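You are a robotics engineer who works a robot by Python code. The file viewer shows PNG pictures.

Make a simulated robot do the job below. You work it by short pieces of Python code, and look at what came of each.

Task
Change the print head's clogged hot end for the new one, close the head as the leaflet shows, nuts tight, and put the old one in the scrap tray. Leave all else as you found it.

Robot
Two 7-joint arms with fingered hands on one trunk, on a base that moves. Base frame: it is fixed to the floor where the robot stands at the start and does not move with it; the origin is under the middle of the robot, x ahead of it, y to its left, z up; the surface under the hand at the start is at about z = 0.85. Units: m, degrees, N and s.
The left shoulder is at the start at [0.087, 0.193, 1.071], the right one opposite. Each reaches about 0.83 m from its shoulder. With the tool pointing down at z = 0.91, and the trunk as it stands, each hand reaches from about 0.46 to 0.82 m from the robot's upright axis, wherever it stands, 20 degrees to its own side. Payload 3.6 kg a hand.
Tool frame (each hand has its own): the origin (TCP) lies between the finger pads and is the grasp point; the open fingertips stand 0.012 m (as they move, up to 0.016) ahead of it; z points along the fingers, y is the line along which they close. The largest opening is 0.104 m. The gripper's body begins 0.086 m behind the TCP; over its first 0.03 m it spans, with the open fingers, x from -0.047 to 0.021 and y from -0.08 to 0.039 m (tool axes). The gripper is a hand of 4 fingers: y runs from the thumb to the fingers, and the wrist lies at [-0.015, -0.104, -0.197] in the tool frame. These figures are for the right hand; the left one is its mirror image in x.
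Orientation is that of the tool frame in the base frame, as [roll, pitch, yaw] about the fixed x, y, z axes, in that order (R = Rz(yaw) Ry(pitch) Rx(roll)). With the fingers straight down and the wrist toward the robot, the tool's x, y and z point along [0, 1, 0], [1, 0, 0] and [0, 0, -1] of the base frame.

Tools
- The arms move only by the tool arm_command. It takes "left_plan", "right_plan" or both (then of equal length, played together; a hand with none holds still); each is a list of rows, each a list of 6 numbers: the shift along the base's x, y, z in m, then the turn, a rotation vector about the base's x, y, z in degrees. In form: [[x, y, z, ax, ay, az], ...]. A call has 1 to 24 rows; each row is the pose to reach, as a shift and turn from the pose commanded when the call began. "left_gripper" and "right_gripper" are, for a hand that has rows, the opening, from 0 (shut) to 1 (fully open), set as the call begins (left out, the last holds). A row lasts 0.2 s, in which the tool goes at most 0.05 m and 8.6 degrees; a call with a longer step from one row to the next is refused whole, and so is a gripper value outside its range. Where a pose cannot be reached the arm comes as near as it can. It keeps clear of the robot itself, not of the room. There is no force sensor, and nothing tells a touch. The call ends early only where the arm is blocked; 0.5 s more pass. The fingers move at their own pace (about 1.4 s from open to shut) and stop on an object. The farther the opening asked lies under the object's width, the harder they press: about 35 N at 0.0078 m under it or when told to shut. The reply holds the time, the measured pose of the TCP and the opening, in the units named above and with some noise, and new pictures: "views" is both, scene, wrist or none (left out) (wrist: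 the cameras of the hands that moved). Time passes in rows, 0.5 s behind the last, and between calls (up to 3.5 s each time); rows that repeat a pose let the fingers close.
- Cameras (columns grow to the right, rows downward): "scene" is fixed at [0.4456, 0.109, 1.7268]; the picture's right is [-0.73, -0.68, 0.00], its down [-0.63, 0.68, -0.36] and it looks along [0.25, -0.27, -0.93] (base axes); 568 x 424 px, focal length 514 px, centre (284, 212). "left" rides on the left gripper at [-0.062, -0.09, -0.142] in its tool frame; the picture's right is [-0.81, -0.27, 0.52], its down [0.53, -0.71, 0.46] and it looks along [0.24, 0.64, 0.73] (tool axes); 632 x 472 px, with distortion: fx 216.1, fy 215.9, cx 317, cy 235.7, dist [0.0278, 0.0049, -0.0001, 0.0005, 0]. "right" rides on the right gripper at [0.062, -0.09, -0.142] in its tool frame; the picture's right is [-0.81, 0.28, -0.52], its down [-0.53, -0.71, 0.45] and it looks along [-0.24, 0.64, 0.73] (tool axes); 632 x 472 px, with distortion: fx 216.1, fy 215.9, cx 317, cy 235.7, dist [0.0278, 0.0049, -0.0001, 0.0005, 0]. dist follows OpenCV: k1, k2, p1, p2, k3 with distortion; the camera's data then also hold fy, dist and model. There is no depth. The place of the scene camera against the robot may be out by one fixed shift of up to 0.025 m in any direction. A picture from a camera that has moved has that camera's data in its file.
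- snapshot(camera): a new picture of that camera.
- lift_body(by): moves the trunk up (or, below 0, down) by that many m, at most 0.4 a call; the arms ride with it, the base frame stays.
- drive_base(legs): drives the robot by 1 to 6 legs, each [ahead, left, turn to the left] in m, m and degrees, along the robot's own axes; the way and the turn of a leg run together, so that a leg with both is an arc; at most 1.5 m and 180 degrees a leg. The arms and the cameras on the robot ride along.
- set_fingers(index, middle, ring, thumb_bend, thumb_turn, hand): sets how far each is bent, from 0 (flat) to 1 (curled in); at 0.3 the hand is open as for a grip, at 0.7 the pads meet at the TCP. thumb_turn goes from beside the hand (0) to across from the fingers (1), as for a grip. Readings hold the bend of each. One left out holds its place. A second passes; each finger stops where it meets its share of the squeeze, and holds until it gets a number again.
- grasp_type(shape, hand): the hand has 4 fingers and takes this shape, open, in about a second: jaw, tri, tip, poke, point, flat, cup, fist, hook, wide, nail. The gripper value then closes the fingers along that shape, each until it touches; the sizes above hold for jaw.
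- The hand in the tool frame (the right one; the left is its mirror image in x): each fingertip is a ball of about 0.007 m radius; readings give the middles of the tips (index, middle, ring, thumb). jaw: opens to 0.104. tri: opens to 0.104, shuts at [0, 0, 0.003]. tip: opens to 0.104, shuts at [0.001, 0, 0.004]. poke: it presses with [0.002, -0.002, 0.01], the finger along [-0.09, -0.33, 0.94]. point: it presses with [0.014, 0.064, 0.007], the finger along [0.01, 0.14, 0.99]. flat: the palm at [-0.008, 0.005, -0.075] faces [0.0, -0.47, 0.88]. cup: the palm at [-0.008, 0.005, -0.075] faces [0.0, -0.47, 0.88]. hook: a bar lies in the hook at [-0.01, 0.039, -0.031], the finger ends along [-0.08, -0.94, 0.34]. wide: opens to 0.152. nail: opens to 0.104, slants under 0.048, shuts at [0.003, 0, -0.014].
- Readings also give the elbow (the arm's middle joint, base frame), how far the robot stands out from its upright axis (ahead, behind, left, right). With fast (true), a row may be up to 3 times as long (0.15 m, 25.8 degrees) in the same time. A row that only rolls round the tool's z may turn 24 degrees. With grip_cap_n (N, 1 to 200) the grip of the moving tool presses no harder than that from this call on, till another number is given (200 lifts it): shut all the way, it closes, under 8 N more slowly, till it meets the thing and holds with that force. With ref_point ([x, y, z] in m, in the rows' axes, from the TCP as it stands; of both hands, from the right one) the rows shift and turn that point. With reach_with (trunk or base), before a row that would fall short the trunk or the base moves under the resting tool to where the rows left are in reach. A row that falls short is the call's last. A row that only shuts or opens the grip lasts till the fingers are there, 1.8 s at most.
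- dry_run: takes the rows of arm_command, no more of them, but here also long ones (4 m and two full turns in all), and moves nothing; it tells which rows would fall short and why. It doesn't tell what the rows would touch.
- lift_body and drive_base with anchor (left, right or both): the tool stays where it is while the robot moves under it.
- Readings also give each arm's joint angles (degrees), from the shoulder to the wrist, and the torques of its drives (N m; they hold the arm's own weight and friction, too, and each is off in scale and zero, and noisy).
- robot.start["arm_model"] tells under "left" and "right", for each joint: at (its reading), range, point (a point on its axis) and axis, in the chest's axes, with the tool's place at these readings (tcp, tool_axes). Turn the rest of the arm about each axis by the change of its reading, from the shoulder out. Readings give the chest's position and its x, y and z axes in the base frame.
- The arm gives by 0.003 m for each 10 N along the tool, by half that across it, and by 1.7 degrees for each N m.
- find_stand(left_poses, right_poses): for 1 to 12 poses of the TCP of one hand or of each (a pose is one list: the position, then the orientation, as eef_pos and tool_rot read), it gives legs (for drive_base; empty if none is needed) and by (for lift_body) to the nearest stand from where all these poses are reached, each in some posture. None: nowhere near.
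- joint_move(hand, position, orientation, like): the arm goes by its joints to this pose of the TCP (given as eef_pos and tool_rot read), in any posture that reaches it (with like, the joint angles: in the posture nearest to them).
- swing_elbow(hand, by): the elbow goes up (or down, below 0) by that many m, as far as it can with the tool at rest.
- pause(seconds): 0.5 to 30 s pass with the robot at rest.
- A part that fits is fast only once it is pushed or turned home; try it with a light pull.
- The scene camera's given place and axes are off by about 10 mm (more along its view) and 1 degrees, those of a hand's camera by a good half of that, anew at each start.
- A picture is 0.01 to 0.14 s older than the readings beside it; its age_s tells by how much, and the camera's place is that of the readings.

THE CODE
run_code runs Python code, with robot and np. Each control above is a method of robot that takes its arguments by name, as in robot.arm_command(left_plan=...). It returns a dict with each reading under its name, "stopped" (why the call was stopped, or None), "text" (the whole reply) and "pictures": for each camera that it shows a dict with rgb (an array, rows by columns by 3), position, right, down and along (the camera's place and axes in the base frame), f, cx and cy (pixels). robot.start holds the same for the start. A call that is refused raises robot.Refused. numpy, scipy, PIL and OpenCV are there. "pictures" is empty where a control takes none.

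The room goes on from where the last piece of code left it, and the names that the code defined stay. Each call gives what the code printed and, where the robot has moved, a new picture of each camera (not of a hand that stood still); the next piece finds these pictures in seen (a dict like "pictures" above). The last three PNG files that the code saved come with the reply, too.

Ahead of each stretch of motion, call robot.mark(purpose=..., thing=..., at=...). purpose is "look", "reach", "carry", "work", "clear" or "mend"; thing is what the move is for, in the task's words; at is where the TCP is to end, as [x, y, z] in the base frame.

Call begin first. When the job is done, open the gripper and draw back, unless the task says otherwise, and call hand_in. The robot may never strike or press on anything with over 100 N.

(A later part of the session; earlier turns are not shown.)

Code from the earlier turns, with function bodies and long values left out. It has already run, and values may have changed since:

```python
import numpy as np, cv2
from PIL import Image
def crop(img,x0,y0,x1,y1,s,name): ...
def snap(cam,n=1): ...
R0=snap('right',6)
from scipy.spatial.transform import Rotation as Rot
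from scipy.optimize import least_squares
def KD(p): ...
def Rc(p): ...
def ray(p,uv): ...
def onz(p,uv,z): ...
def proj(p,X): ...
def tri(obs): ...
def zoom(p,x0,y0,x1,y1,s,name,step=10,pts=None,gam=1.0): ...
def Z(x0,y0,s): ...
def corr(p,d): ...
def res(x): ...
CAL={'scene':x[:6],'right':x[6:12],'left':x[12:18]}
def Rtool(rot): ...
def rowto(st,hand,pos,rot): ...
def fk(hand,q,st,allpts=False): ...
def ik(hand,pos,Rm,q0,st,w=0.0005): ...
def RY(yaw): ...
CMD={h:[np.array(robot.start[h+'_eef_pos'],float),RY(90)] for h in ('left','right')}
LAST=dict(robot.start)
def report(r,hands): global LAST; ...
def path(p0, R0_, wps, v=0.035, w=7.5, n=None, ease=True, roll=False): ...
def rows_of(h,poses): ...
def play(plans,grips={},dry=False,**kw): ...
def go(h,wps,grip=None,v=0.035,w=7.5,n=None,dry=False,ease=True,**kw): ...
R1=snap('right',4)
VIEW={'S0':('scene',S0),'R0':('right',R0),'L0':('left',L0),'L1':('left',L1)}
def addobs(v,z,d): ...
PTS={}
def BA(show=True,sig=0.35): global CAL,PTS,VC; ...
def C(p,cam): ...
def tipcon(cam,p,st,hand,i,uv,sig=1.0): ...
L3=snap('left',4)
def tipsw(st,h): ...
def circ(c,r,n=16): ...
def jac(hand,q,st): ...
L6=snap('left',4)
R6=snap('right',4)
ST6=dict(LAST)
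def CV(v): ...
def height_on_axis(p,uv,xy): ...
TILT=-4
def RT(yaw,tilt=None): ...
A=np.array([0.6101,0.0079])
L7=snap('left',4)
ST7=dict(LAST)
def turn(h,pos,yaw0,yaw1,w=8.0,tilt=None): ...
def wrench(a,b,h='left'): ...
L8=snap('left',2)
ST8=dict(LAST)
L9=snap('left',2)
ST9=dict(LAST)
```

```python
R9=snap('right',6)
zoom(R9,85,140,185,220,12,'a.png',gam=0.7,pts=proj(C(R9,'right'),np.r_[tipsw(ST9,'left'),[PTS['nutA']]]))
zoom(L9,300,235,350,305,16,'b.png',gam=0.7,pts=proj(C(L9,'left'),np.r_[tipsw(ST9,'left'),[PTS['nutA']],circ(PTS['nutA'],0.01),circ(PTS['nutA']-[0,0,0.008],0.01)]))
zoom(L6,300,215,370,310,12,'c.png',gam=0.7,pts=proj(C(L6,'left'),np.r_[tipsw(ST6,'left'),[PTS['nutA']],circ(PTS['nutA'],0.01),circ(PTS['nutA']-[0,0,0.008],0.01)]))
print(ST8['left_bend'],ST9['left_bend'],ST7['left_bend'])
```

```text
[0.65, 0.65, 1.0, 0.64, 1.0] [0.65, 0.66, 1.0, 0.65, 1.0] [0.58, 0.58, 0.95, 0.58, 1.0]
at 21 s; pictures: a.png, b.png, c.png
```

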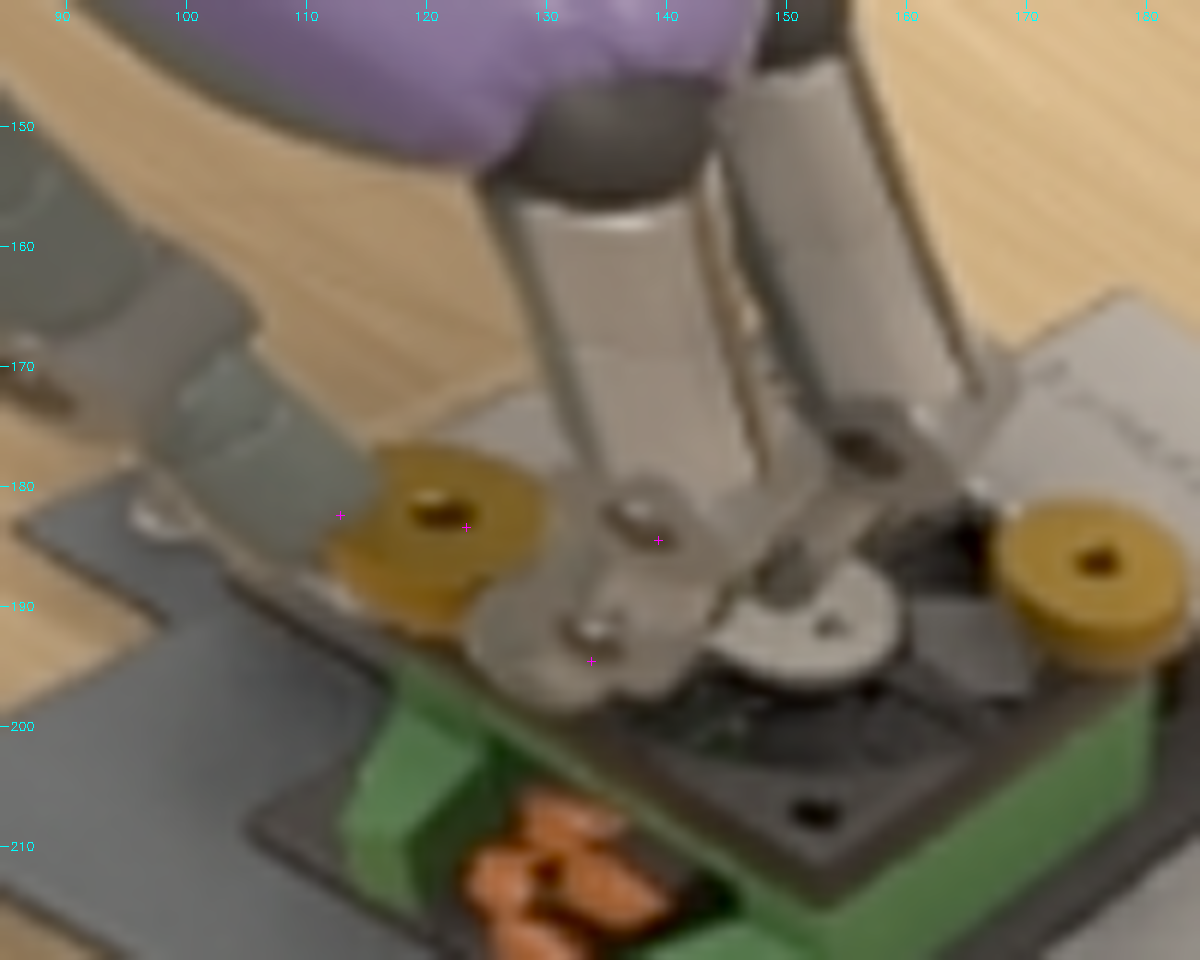

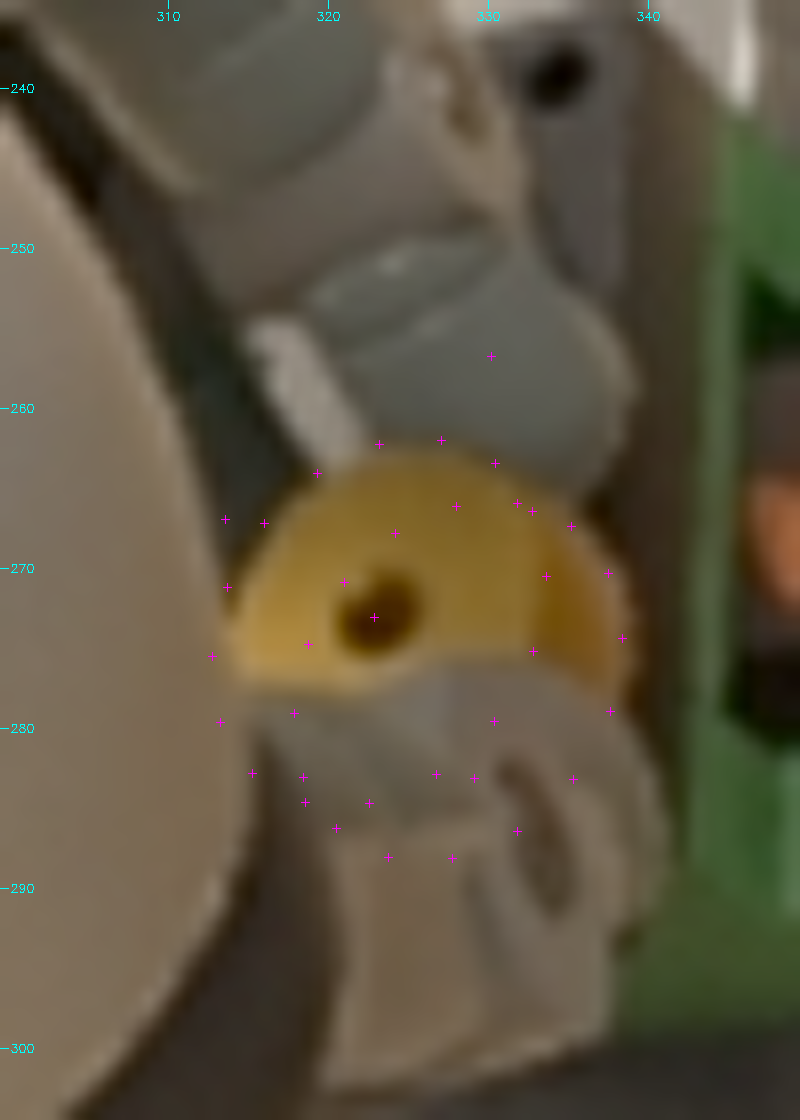

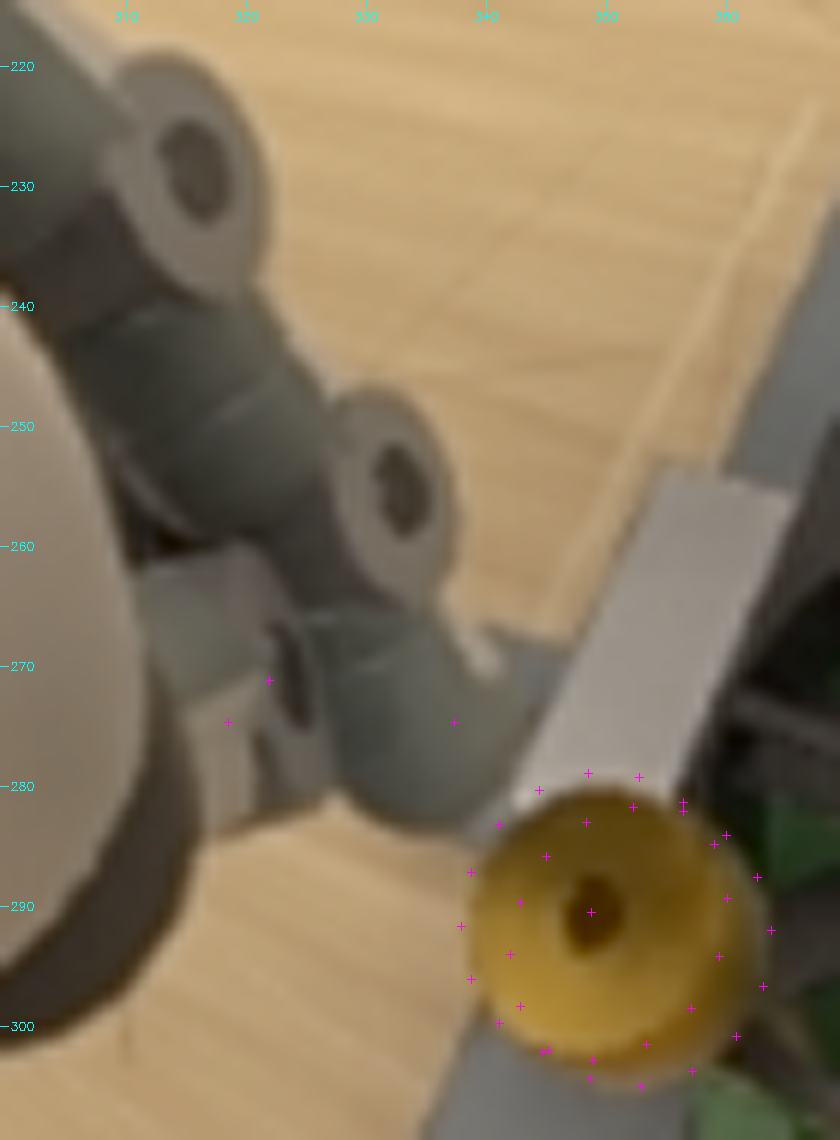

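```python
robot.mark(purpose='mend',thing='near nut',at=[0.610,0.008,0.929])
p0=CMD['left'][0].copy()
r=play({'left':[(p0,RT(19)),(p0,RT(19)),(p0-[0,0,0.002],RT(19)),(p0-[0,0,0.004],RT(19)),(p0-[0,0,0.004],RT(19))]},{'left':0.27})
L10=snap('left',3);R10=snap('right',4);ST10=dict(LAST)
print(wrench(ST10,ST9),np.round(tipsw(ST10,'left'),4))
zoom(R10,85,140,185,220,12,'a.png',gam=0.7,pts=proj(C(R10,'right'),np.r_[tipsw(ST10,'left'),[PTS['nutA']]]))
zoom(L10,280,215,400,335,7,'b.png',gam=0.7,pts=proj(C(L10,'left'),np.r_[tipsw(ST10,'left'),[PTS['nutA'],PTS['hole_nr'],PTS['car_nr'],PTS['car_nl'],PTS['plate_nr']]]))
```

```text
left t 23.4 pos [0.6089, 0.0082, 0.9325] rot [175.8, 0.0, 18.9] err mm [-1.2 -0.2  2.3] deg [-0.2 -0.1 -0.1] w 0.0288
   tips [[-7.7, 20.8, 3.9], [9.4, 19.7, 3.8], [25.2, -7.8, -55.8], [0.3, -22.3, 2.6]] q [120.4, 28.0, -74.9, 76.9, 100.5, -64.4, -25.4] tq [14.49, -0.26, 4.4, -2.47, -0.16, 0.19, 0.18]
[ 0.29 -2.36 -5.43  0.06  0.32 -0.26] [[ 0.6084 -0.0142  0.9301]
 [ 0.6242 -0.0076  0.9302]
 [ 0.6289  0.0276  0.9876]
 [ 0.602   0.0292  0.9283]]
at 23 s; pictures: scene, left, a.png, b.png
```

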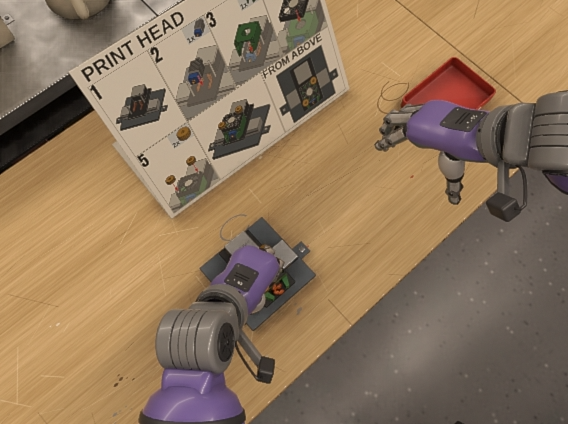

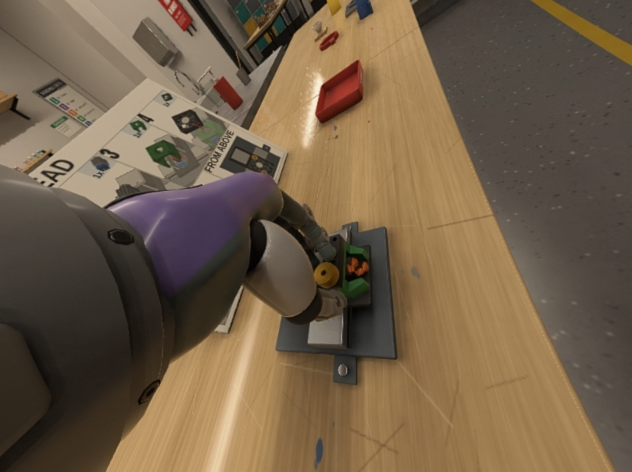

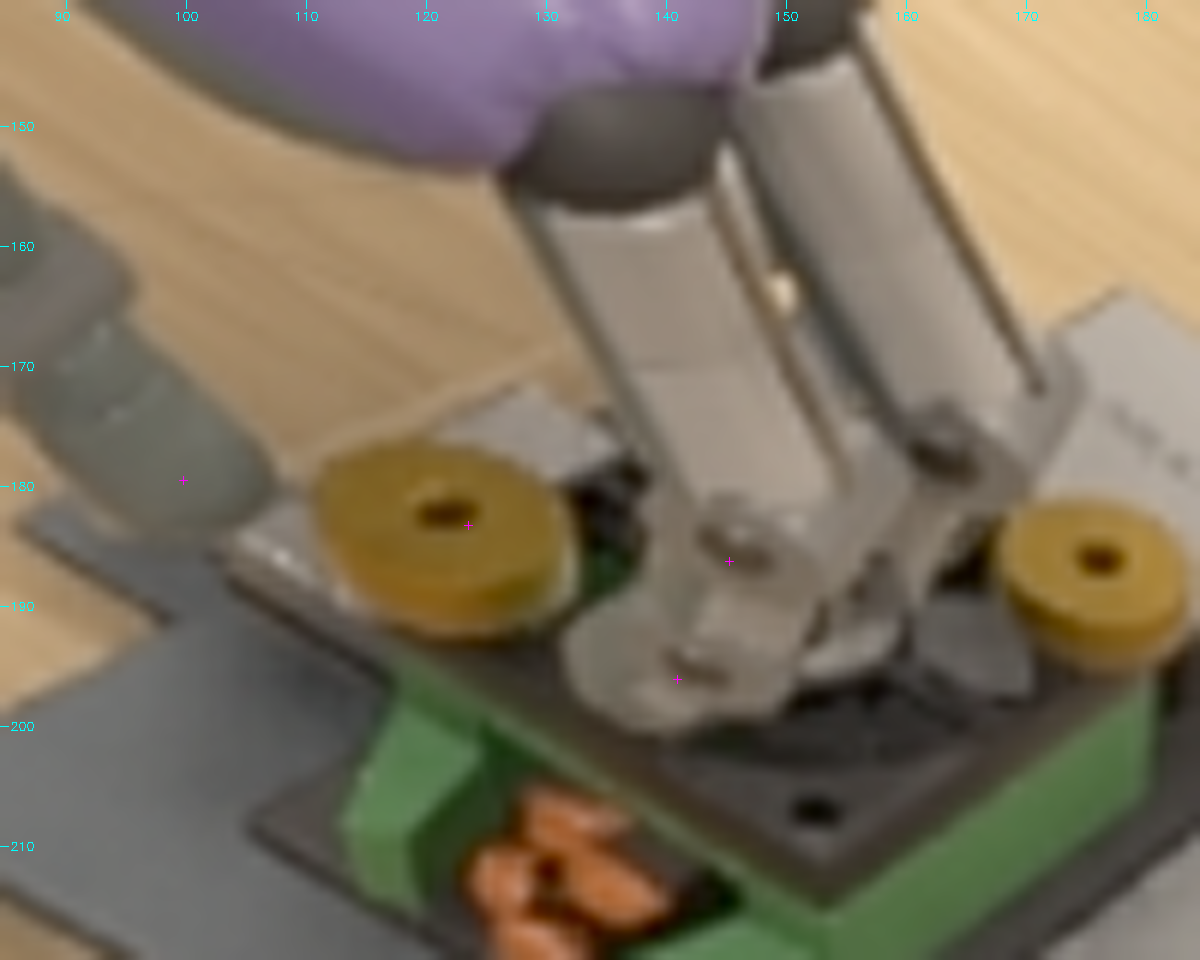

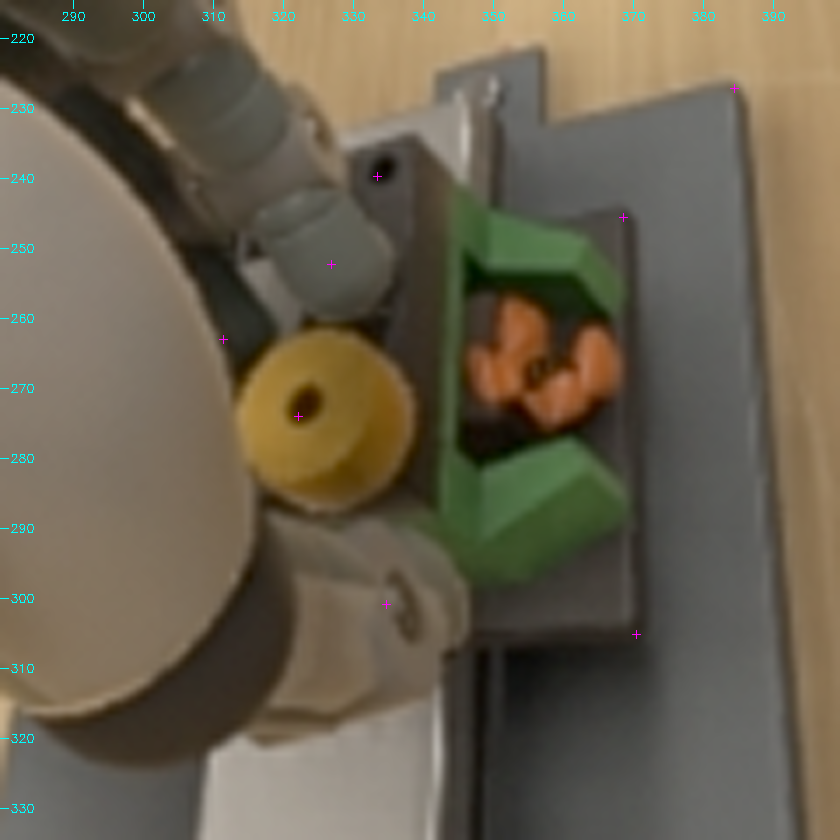

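```python
def yel(img):
    f=img.astype(np.float32);r,g,b=f[...,0],f[...,1],f[...,2]
    return (r-b)/(r+b+20)*np.clip((g/(r+1)-0.5)*8,0,1)
from scipy.ndimage import map_coordinates,gaussian_filter
def shift(a,b,c,rad,mask=None,init=(0,0)):
    # shift of patch of a round c as found in b (gain and offset free)
    ys,xs=np.mgrid[-rad:rad+1,-rad:rad+1];m=(xs**2+ys**2<=rad*rad)
    if mask is not None: m&=mask(xs,ys)
    X=xs[m]+c[0];Y=ys[m]+c[1];A_=map_coordinates(a,[Y,X],order=3)
    def f(t):
        B=map_coordinates(b,[Y+t[1],X+t[0]],order=3);M=np.c_[B,np.ones_like(B)]
        return M@np.linalg.lstsq(M,A_,rcond=None)[0]-A_
    s=least_squares(f,np.array(init,float)+1e-2,diff_step=None);return s.x,np.sqrt((s.fun**2).mean())/A_.std()
def gray(p): return gaussian_filter(p['rgb'].astype(np.float32).mean(2),0.5)
def yl(p): return gaussian_filter(yel(p['rgb']),0.5)
for nm,p in (('R1',R1),('R6',R6),('R10',R10)):
    print(nm,'A',shift(yl(R0),yl(p),(121,184),13),'B',shift(yl(R0),yl(p),(176,188),11),'hole',shift(gray(R0),gray(p),(121,182),4),shift(gray(R0),gray(p),(176,186),4),'clog',shift(gray(R0),gray(p),(128,215),12))
print(proj(C(R0,'right'),[PTS['nutA'],PTS['nutA']+[0,0,0.001]]))
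```

```text
R1 A (array([0.09930779, 0.03034291]), np.float32(0.07579939)) B (array([ 0.04800522, -0.01795627]), np.float32(0.09656649)) hole (array([0.06373326, 0.11080938]), np.float32(0.14068921)) (array([0.09492381, 0.07518361]), np.float32(0.08395906)) clog (array([0.07158721, 0.0456288 ]), np.float32(0.09188079))
R6 A (array([-0.31690977, -0.34643474]), np.float32(0.17202975)) B (array([-0.29722309, -0.24937018]), np.float32(0.17708461)) hole (array([-0.33865094, -0.39565038]), np.float32(0.29180747)) (array([-0.19488101, -0.20492123]), np.float32(0.16257669)) clog (array([-0.3146612 , -0.12702066]), np.float32(0.20874867))
R10 A (array([ 0.15129958, -0.09442639]), np.float32(0.15373155)) B (array([ 0.11055485, -0.13403858]), np.float32(0.18746412)) hole (array([ 0.27079437, -0.06356032]), np.float32(0.1761244)) (array([ 0.19327795, -0.15100491]), np.float32(0.1760693)) clog (array([ 0.24894036, -0.05327831]), np.float32(0.14617309))
[[121.38589275 181.96155473]
 [121.27494779 181.45965559]]
at 23 s; pictures: none, as the robot has not moved
```

```python
robot.mark(purpose='work',thing='near nut',at=[0.610,0.008,0.934])
pA=np.array([0.6105,0.0082,0.9348])
r=play({'left':[(pA,RT(19))]*5},{'left':0.10},grip_cap_n=9)
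ST11=dict(LAST);L11=snap('left',2)
r=play({'left':turn('left',pA+[0,0,0.0002],19,80)})
ST12=dict(LAST);L12=snap('left',3)
zoom(L11,280,215,400,335,7,'a.png',gam=0.7,pts=proj(C(L11,'left'),np.r_[tipsw(ST11,'left'),[PTS['nutA']]]))
zoom(L12,280,215,400,335,7,'b.png',gam=0.7,pts=proj(C(L12,'left'),np.r_[tipsw(ST12,'left'),[PTS['nutA'],PTS['hole_nr'],PTS['nutB'],PTS['hub']]]))
```

```text
left t 24.9 pos [0.6118, 0.0075, 0.9326] rot [176.1, 0.1, 18.9] err mm [ 1.3 -0.7 -2.2] deg [ 0.1  0.1 -0.1] w 0.0154
   tips [[-9.3, 13.5, 4.2], [8.7, 11.7, 3.5], [25.2, -7.4, -60.7], [0.3, -14.1, 1.3]] q [120.7, 27.8, -74.8, 76.5, 100.5, -65.0, -25.3] tq [17.71, 0.06, 7.28, -1.73, 0.28, 0.58, 0.13]
left t 27.2 pos [0.6089, 0.0094, 0.9333] rot [175.9, 0.4, 80.3] err mm [-1.6  1.2 -1.7] deg [-0.4 -0.   0.3] w 0.0137
   tips [[-8.6, 13.9, 4.4], [9.8, 11.0, 2.5], [25.7, -3.9, -65.4], [-0.4, -15.5, 2.4]] q [128.9, 26.8, -87.2, 97.8, 58.3, -75.0, 65.4] tq [16.59, 0.16, 6.64, -3.9, -1.33, 0.07, 0.21]
at 27 s; pictures: scene, left, a.png, b.png
```

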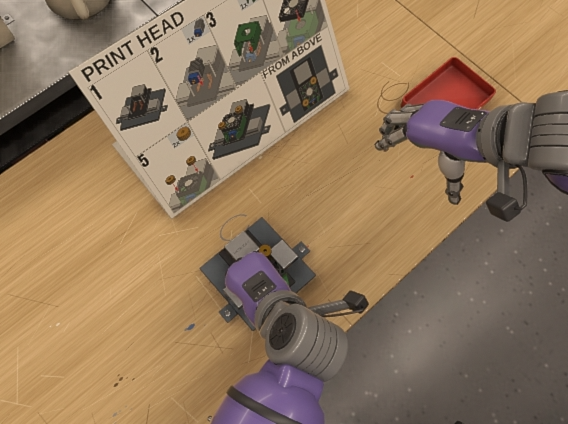

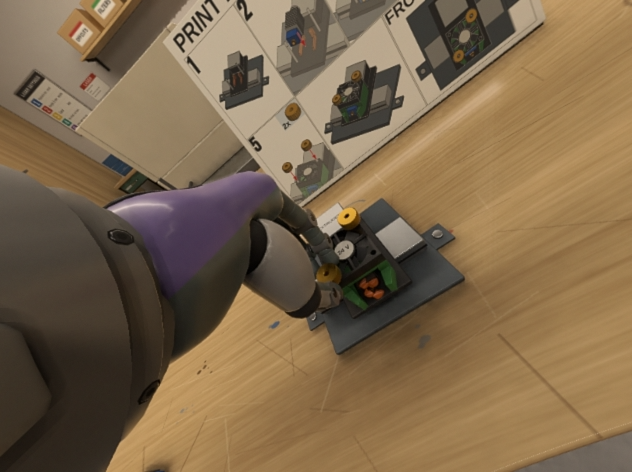

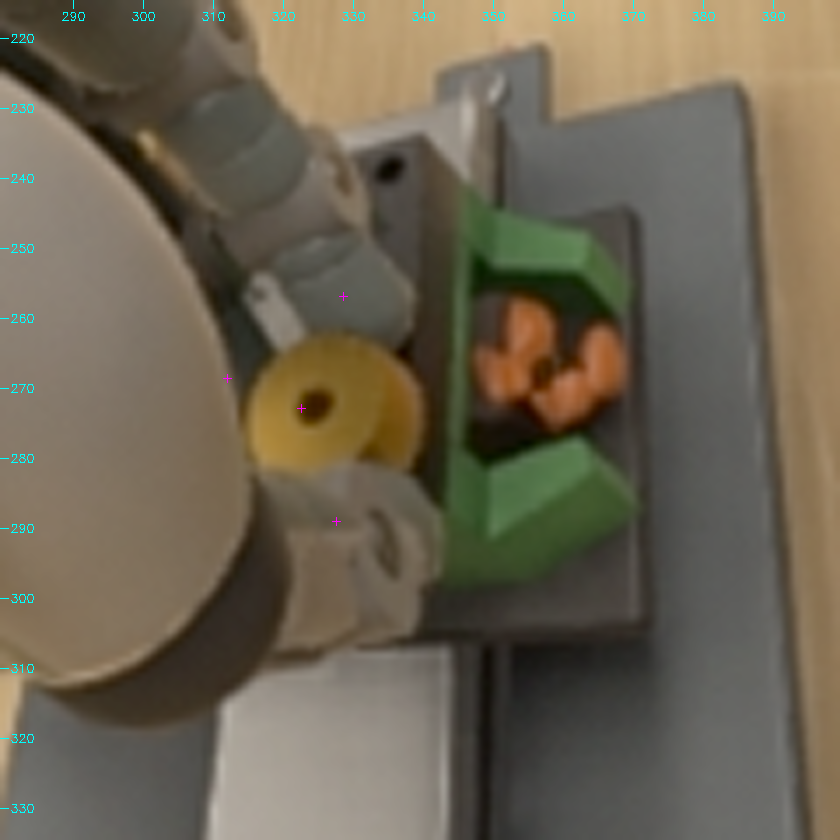

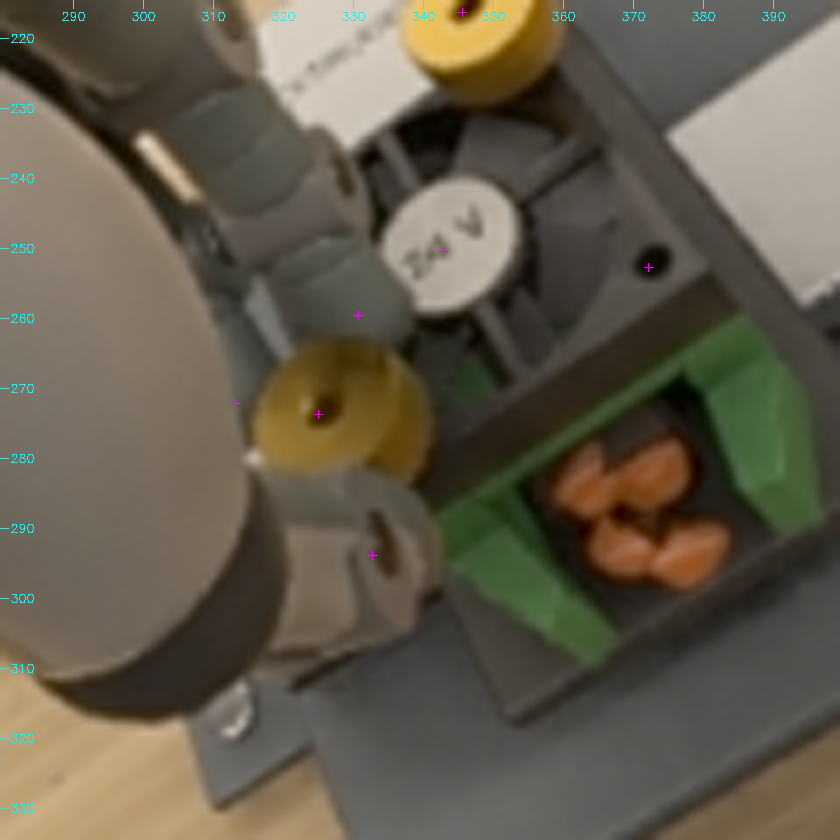

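```python
print(onz(C(L12,'left'),(155,470),0.85))
r=play({'left':turn('left',pA+[0,0,0.0006],80,145)})
ST13=dict(LAST);L13=snap('left',3);R13=snap('right',3)
zoom(L13,290,210,460,360,7,'b.png',gam=0.7,pts=proj(C(L13,'left'),np.r_[tipsw(ST13,'left'),[PTS['nutA'],PTS['hole_nr'],PTS['hole_fl'],PTS['nutB'],PTS['hub']]]))
zoom(L12,110,420,220,472,8,'a.png',gam=0.7)
zoom(L12,200,0,560,200,4,'c.png')
```

```text
[0.60890677 0.32913208 0.85      ]
left t 29.9 pos [0.6093, 0.0084, 0.9359] rot [176.1, 0.0, 145.1] err mm [-1.2  0.2  0.5] deg [-0.1  0.1  0.1] w 0.0143
   tips [[-7.9, 12.9, 2.6], [8.6, 9.9, 2.4], [25.7, -3.9, -65.4], [2.2, -14.5, 2.8]] q [133.8, 2.3, -96.6, 70.9, 66.0, -108.8, 117.6] tq [17.54, 1.35, 5.16, -5.43, -2.15, -0.2, 0.5]
at 30 s; pictures: scene, left, b.png, a.png, c.png
```

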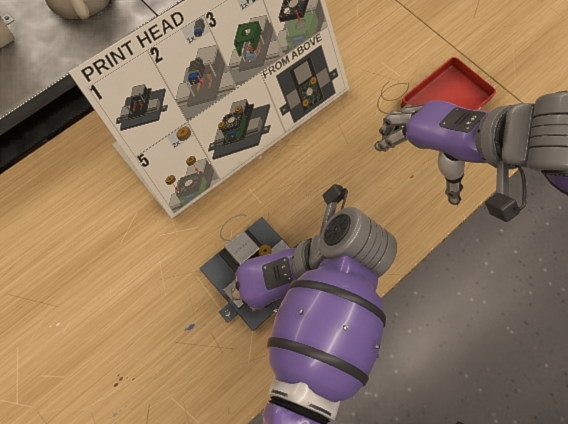

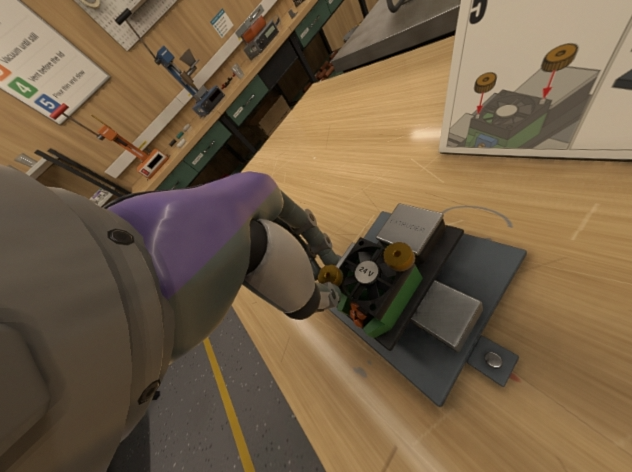

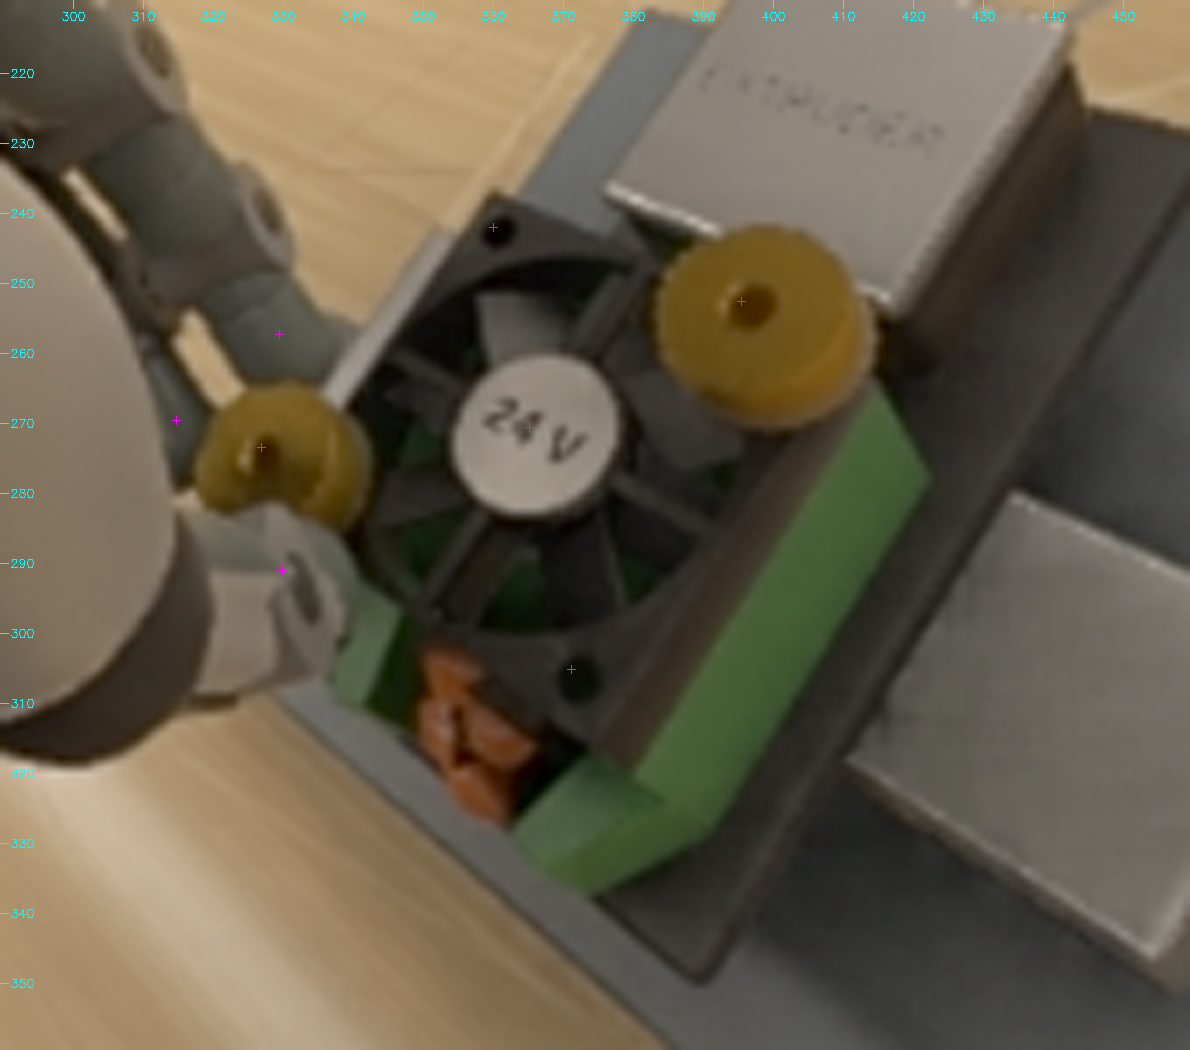

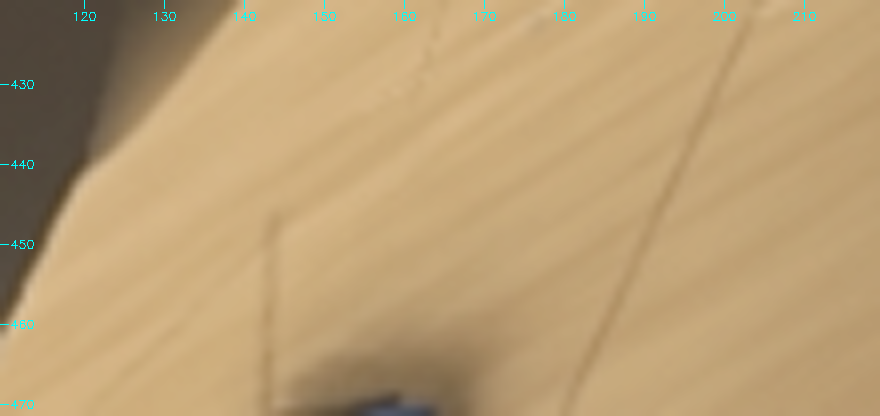

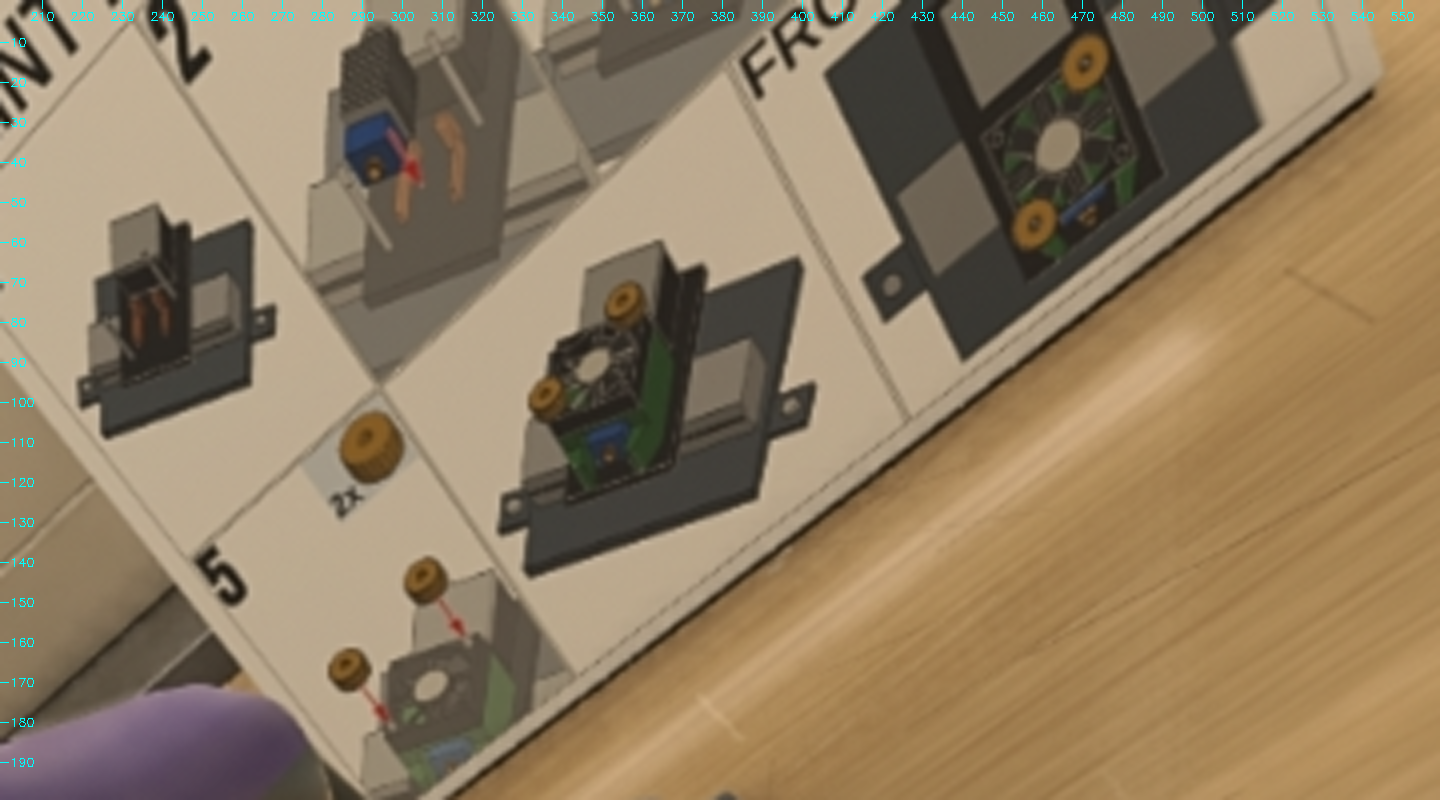

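```python
def back(h,pos,yaw0,yaw1,grip,hold=2,w=8.4):
    ps=[tuple(CMD[h])]*hold+turn(h,pos,yaw0,yaw1,w=w)
    return play({h:ps},{h:grip})
r=back('left',pA+[0,0,0.0008],145,-5,0.28)
L14=snap('left',4);ST14=dict(LAST);R14=snap('right',4)
def rel(pa,pb,cn,refs):
    sA=shift(yl(pa),yl(pb),cn,13)[0];print('nut',np.round(sA,2),'hole',np.round(shift(gray(pa),gray(pb),(cn[0]-3,cn[1]-2),4,init=sA)[0],2))
    for c,rad in refs: print(c,np.round(shift(gray(pa),gray(pb),c,rad,init=sA)[0],2))
rel(L7,L14,(326,276),[((348,266),10),((352,283),8),((372,296),5),((355,233),5)])
print(np.diff(proj(C(L7,'left'),[PTS['nutA'],PTS['nutA']+[0,0,0.001]]),axis=0))
print('R',shift(yl(R0),yl(R14),(116,183),8),shift(yl(R0),yl(R14),(176,188),11),shift(gray(R0),gray(R14),(121,182),4))
zoom(L14,280,215,400,335,9,'a.png',gam=0.7,pts=proj(C(L14,'left'),np.r_[tipsw(LAST,'left'),[PTS['nutA']]]))
zoom(R14,85,140,185,220,12,'b.png',gam=0.7)
```

```text
left t 35.4 pos [0.6096, 0.0084, 0.9348] rot [175.9, 0.0, -5.1] err mm [-0.9  0.2 -0.8] deg [-0.1  0.  -0.1] w 0.0306
   tips [[-8.8, 21.1, 4.7], [8.3, 21.3, 4.2], [24.6, -6.3, -56.4], [-0.2, -22.5, 3.7]] q [119.9, 18.8, -74.1, 55.9, 114.1, -78.9, -59.8] tq [18.66, -0.48, 5.41, -1.34, 0.49, 0.43, 0.26]
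nut [ 1.33 -0.32] hole [ 1.38 -0.46]
(348, 266) [ 1.   -0.37]
(352, 283) [ 1.03 -0.7 ]
(372, 296) [ 0.93 -0.7 ]
(355, 233) [ 0.4  -0.41]
[[-0.64099584 -0.48082539]]
R (array([-0.2151095 , -0.05016201]), np.float32(0.22127412)) (array([0.27627019, 0.18344078]), np.float32(0.3119194)) (array([-0.65837327, -0.06175975]), np.float32(0.349867))
at 35 s; pictures: scene, left, a.png, b.png
```

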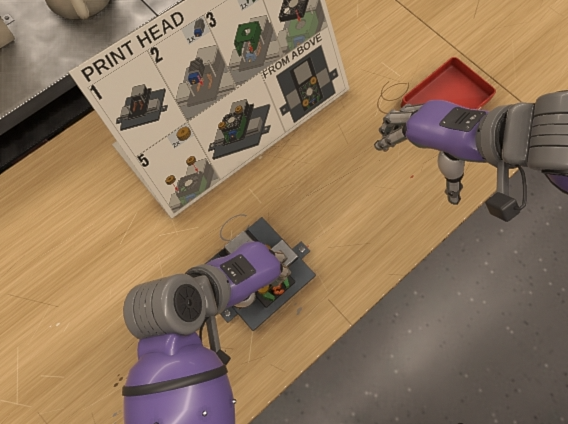

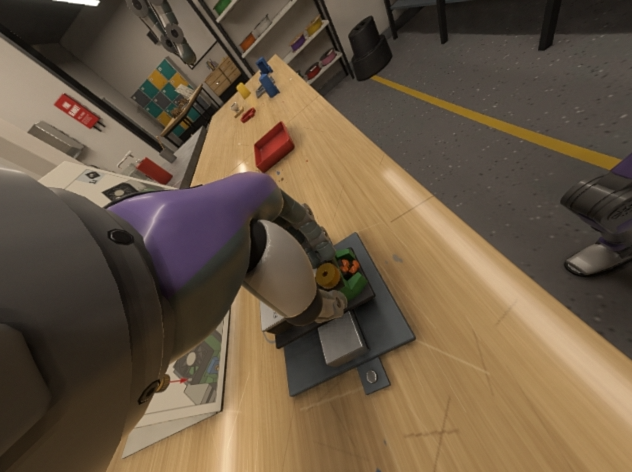

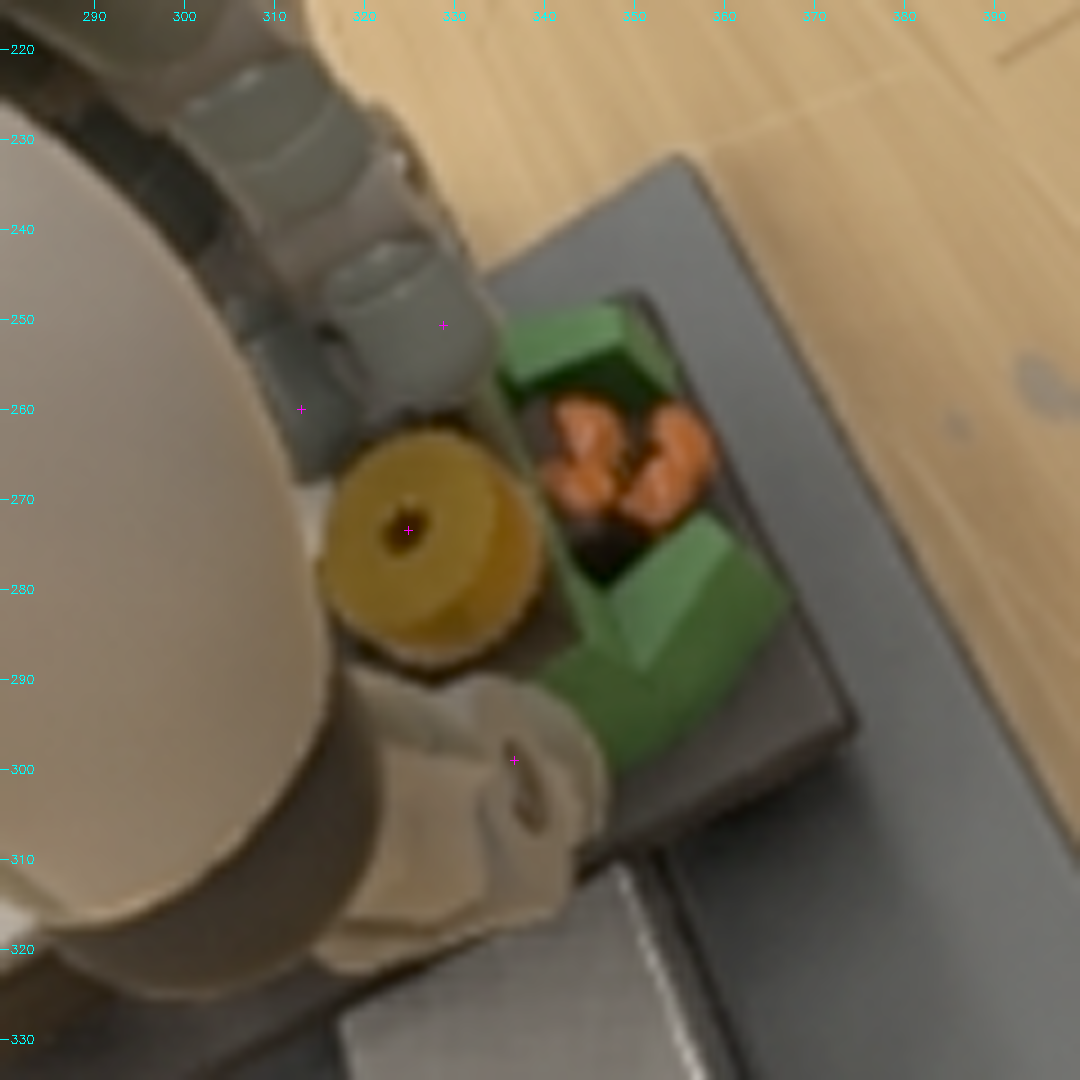

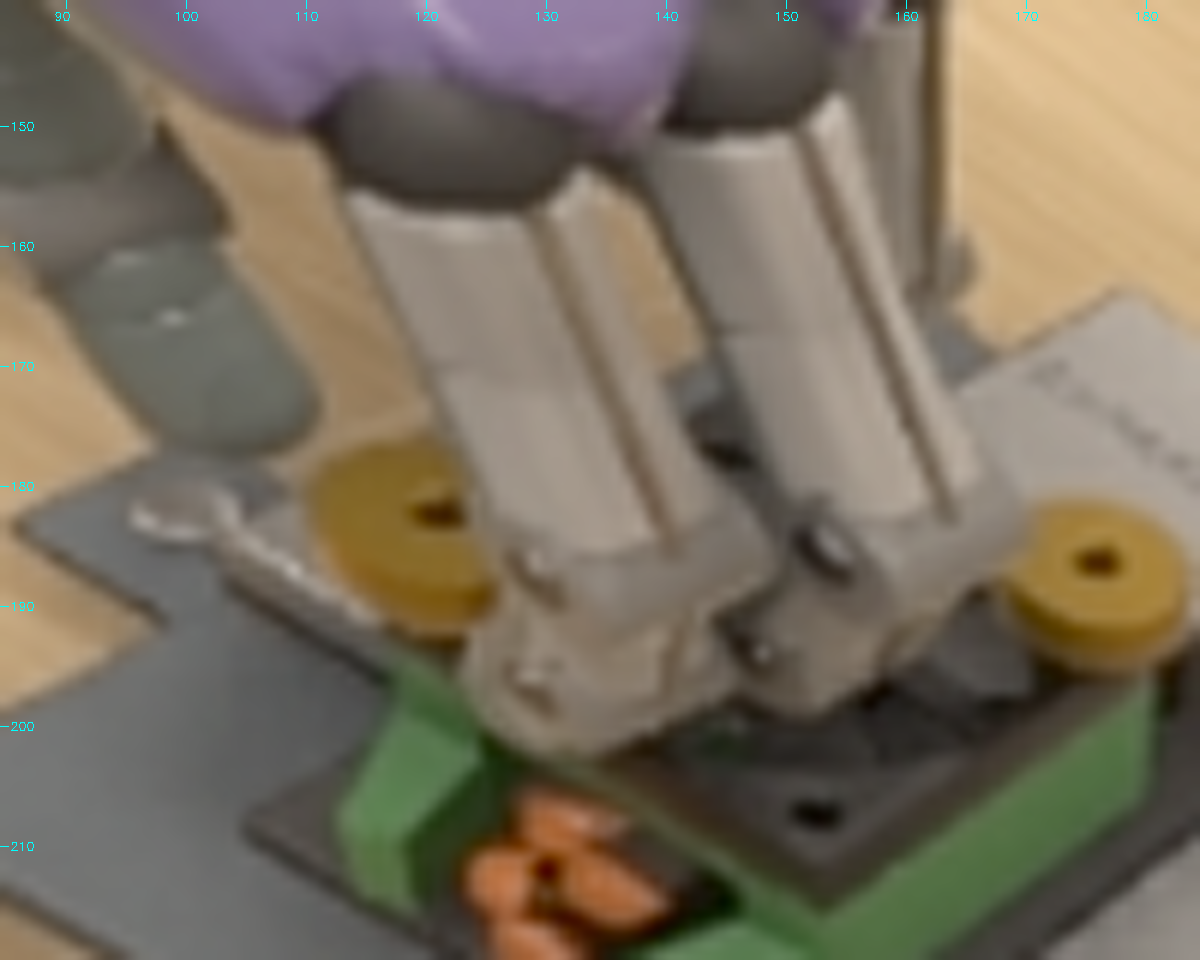

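```python
HAND=np.zeros((472,632),np.uint8)
cv2.fillPoly(HAND,[np.array([(0,155),(110,190),(170,178),(262,160),(315,195),(345,250),(345,285),(358,310),(345,330),(290,345),(240,300),(200,350),(170,400),(120,472),(0,472)])],255)
def relpose(pa,pb,cam,extra=[],zt=0.850,roi=None):
    # pose of pb refined against pa, from bench texture and given (point,radius)
    A_=C(pa,cam);B_=C(pb,cam);ga=gray(pa);gb=gray(pb)
    m=np.zeros((472,632),np.uint8);ys,xs=np.mgrid[0:472:4,0:632:4]
    K,D=KD(A_);n=cv2.undistortPoints(np.c_[xs.ravel(),ys.ravel()].astype(float)[:,None],K,D)[:,0];d=np.c_[n,np.ones(len(n))]@Rc(A_)
    t=(zt-A_['position'][2])/d[:,2];X=A_['position']+d*t[:,None]
    ok=(t>0)&(X[:,0]>0.47+0.09*X[:,1])&(X[:,0]<0.77)&(abs(X[:,1])<0.38)&~((X[:,0]>0.56)&(X[:,0]<0.78)&(X[:,1]>-0.19)&(X[:,1]<0.10))
    m=cv2.resize(ok.reshape(xs.shape).astype(np.uint8)*255,(632,472),interpolation=cv2.INTER_NEAREST);m[(HAND if cam=='left' else HAND[:,::-1])>0]=0;m=cv2.erode(m,np.ones((15,15)));m[:12]=0;m[-12:]=0;m[:,:12]=0;m[:,-12:]=0
    f=cv2.goodFeaturesToTrack(ga,40,0.01,14,mask=m,blockSize=9)[:,0]
    Xs=[onz(A_,u,zt) for u in f]+[np.array(e[0]) for e in extra];rads=[9]*len(f)+[e[1] for e in extra]
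    ua=proj(A_,Xs);ub0=proj(B_,Xs);ub=[];keep=[]
    for i in range(len(Xs)):
        s,q=shift(ga,gb,ua[i],rads[i],init=ub0[i]-ua[i])
        if q<0.45: ub.append(ua[i]+s);keep.append(i)
    Xs=np.array(Xs)[keep];ub=np.array(ub)
    s=least_squares(lambda d:(proj(corr(B_,d),Xs)-ub).ravel(),np.zeros(6),loss='soft_l1',f_scale=0.1,x_scale=1e-3)
    print('n',len(keep),'med',np.median(abs(s.fun)).round(3),np.round(s.x*[1000,1000,1000,57.3,57.3,57.3],2))
    return A_,corr(B_,s.x)
def rise(pa,pb,nut,extra):
    A_,B_=relpose(pa,pb,'left',extra)
    X=PTS[nut]-[0,0,0.004];ua=proj(A_,X)[0];ub=proj(B_,X)[0];g=proj(B_,X+[0,0,0.001])[0]-ub
    for nm,fn,c,rad in (('outline',yl,ua,13),('hole',gray,proj(A_,PTS[nut])[0],5)):
        s,q=shift(fn(pa),fn(pb),c,rad,init=ub-ua);e=s-(ub-ua);print(nm,np.round(e,2),'rise mm',round(e@g/(g@g),2),'side px',round(np.cross(g,e)/np.linalg.norm(g),2),round(q,2))
EX=[(PTS[k],6) for k in ('plate_nl','plate_nr','plate_fl','car_nl','car_nr','screwL','blkL_nl')]+[([0.595,-0.011,0.895],9)]
rise(L7,L14,'nutA',EX)
def tile(ps,box,s,name,gam=0.7):
    ims=[]
    for p in ps:
        c=p['rgb'][box[1]:box[3],box[0]:box[2]];c=(255*(c/255.)**gam).astype(np.uint8);ims.append(cv2.resize(c,None,fx=s,fy=s,interpolation=cv2.INTER_LANCZOS4))
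    n=len(ims);k=min(n,3);ims+=[np.zeros_like(ims[0])]*((-n)%k)
    Image.fromarray(np.vstack([np.hstack(ims[i:i+k]) for i in range(0,len(ims),k)])).save(name)
tile([L3,L7,L14,L10,L12,L13],(310,258,344,292),14,'a.png')
```

```text
n 47 med 0.08 [ 0.24  0.18  0.84  0.03 -0.19  0.04]
outline [-0.19 -0.04] rise mm 0.22 side px -0.08 0.33
hole [-0.08 -0.26] rise mm 0.28 side px 0.16 0.18
at 35 s; pictures: a.png
```

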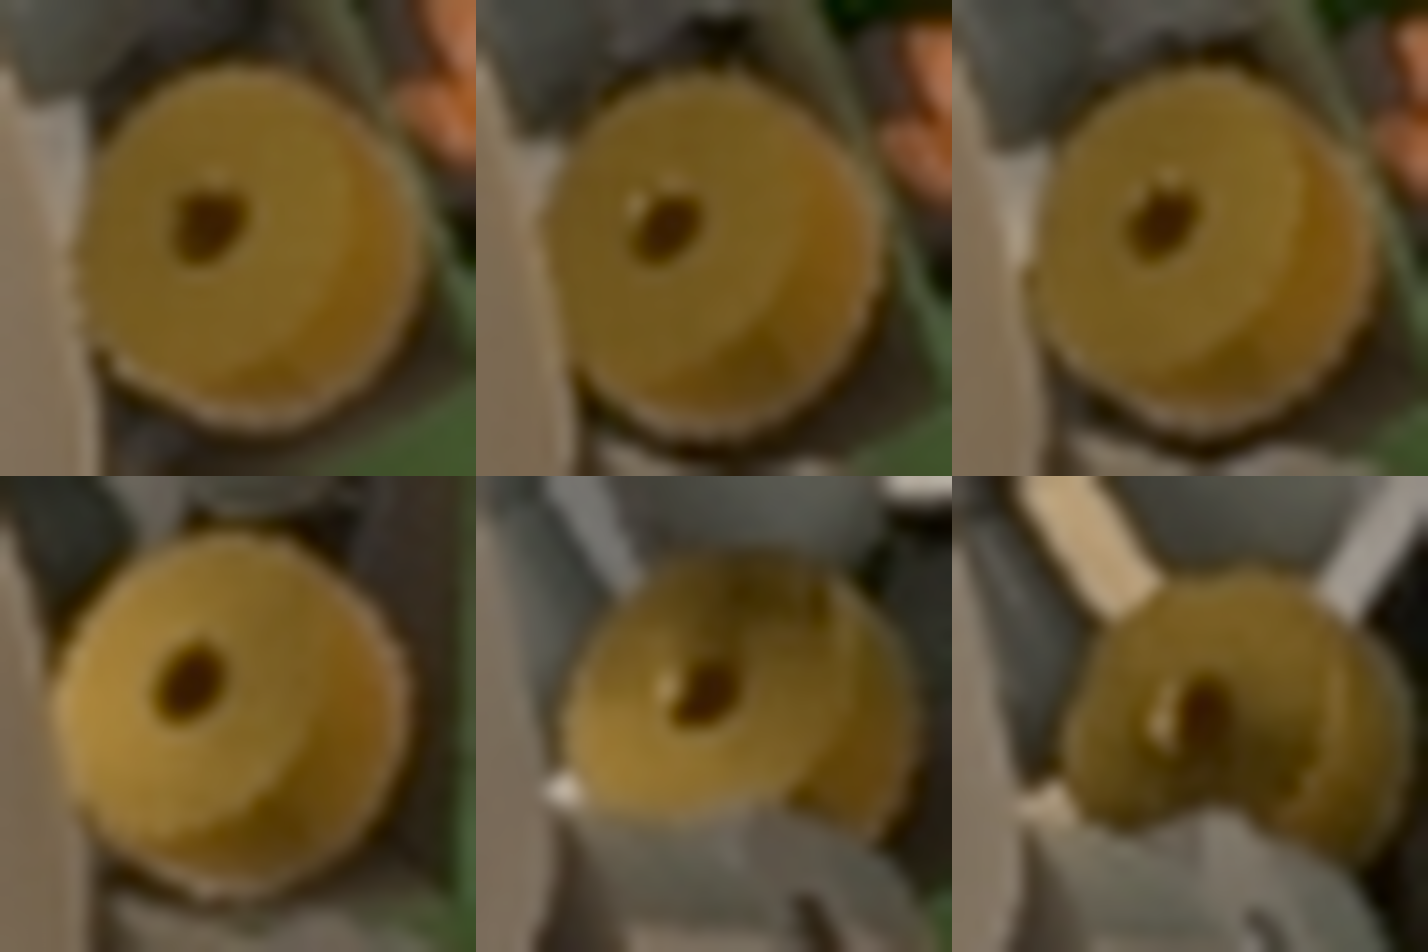

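```python
def playf(plans,grips={},**kw):
    try: return play(plans,grips,**kw)
    except robot.Refused as e:
        print('refused:',str(e)[:120]);return play(plans,grips,fast=True,**kw)
play({'left':[(pA,RT(a)) for a in [-15,0,40,80,120,140,150,155,160]]},dry=True)
pz=pA+[-0.0002,0,0.0004]
r=playf({'left':[(pz,RT(-5))]*5+turn('left',pz+[0,0,0.0018],-5,155,w=11)},{'left':0.10},grip_cap_n=9)
L15=snap('left',3);ST15=dict(LAST)
zoom(L15,290,210,460,360,7,'b.png',gam=0.7,pts=proj(C(L15,'left'),np.r_[tipsw(ST15,'left'),[PTS['nutA'],PTS['hole_nr'],PTS['hole_fl'],PTS['nutB'],PTS['hub']]]))
```

```text
every row is in reach
left t 40.8 pos [0.6088, 0.0066, 0.935] rot [175.8, 0.3, 155.0] err mm [-1.5 -1.6 -2. ] deg [ 0.1 -0.4  0. ] w 0.0141
   tips [[-7.4, 12.2, 3.2], [8.3, 11.0, 2.9], [24.6, -4.2, -65.6], [1.7, -16.2, 3.5]] q [132.5, -1.9, -97.4, 62.7, 67.8, -111.9, 123.0] tq [17.16, 1.88, 3.82, -5.24, -1.54, -0.57, 0.35]
at 41 s; pictures: scene, left, b.png
```

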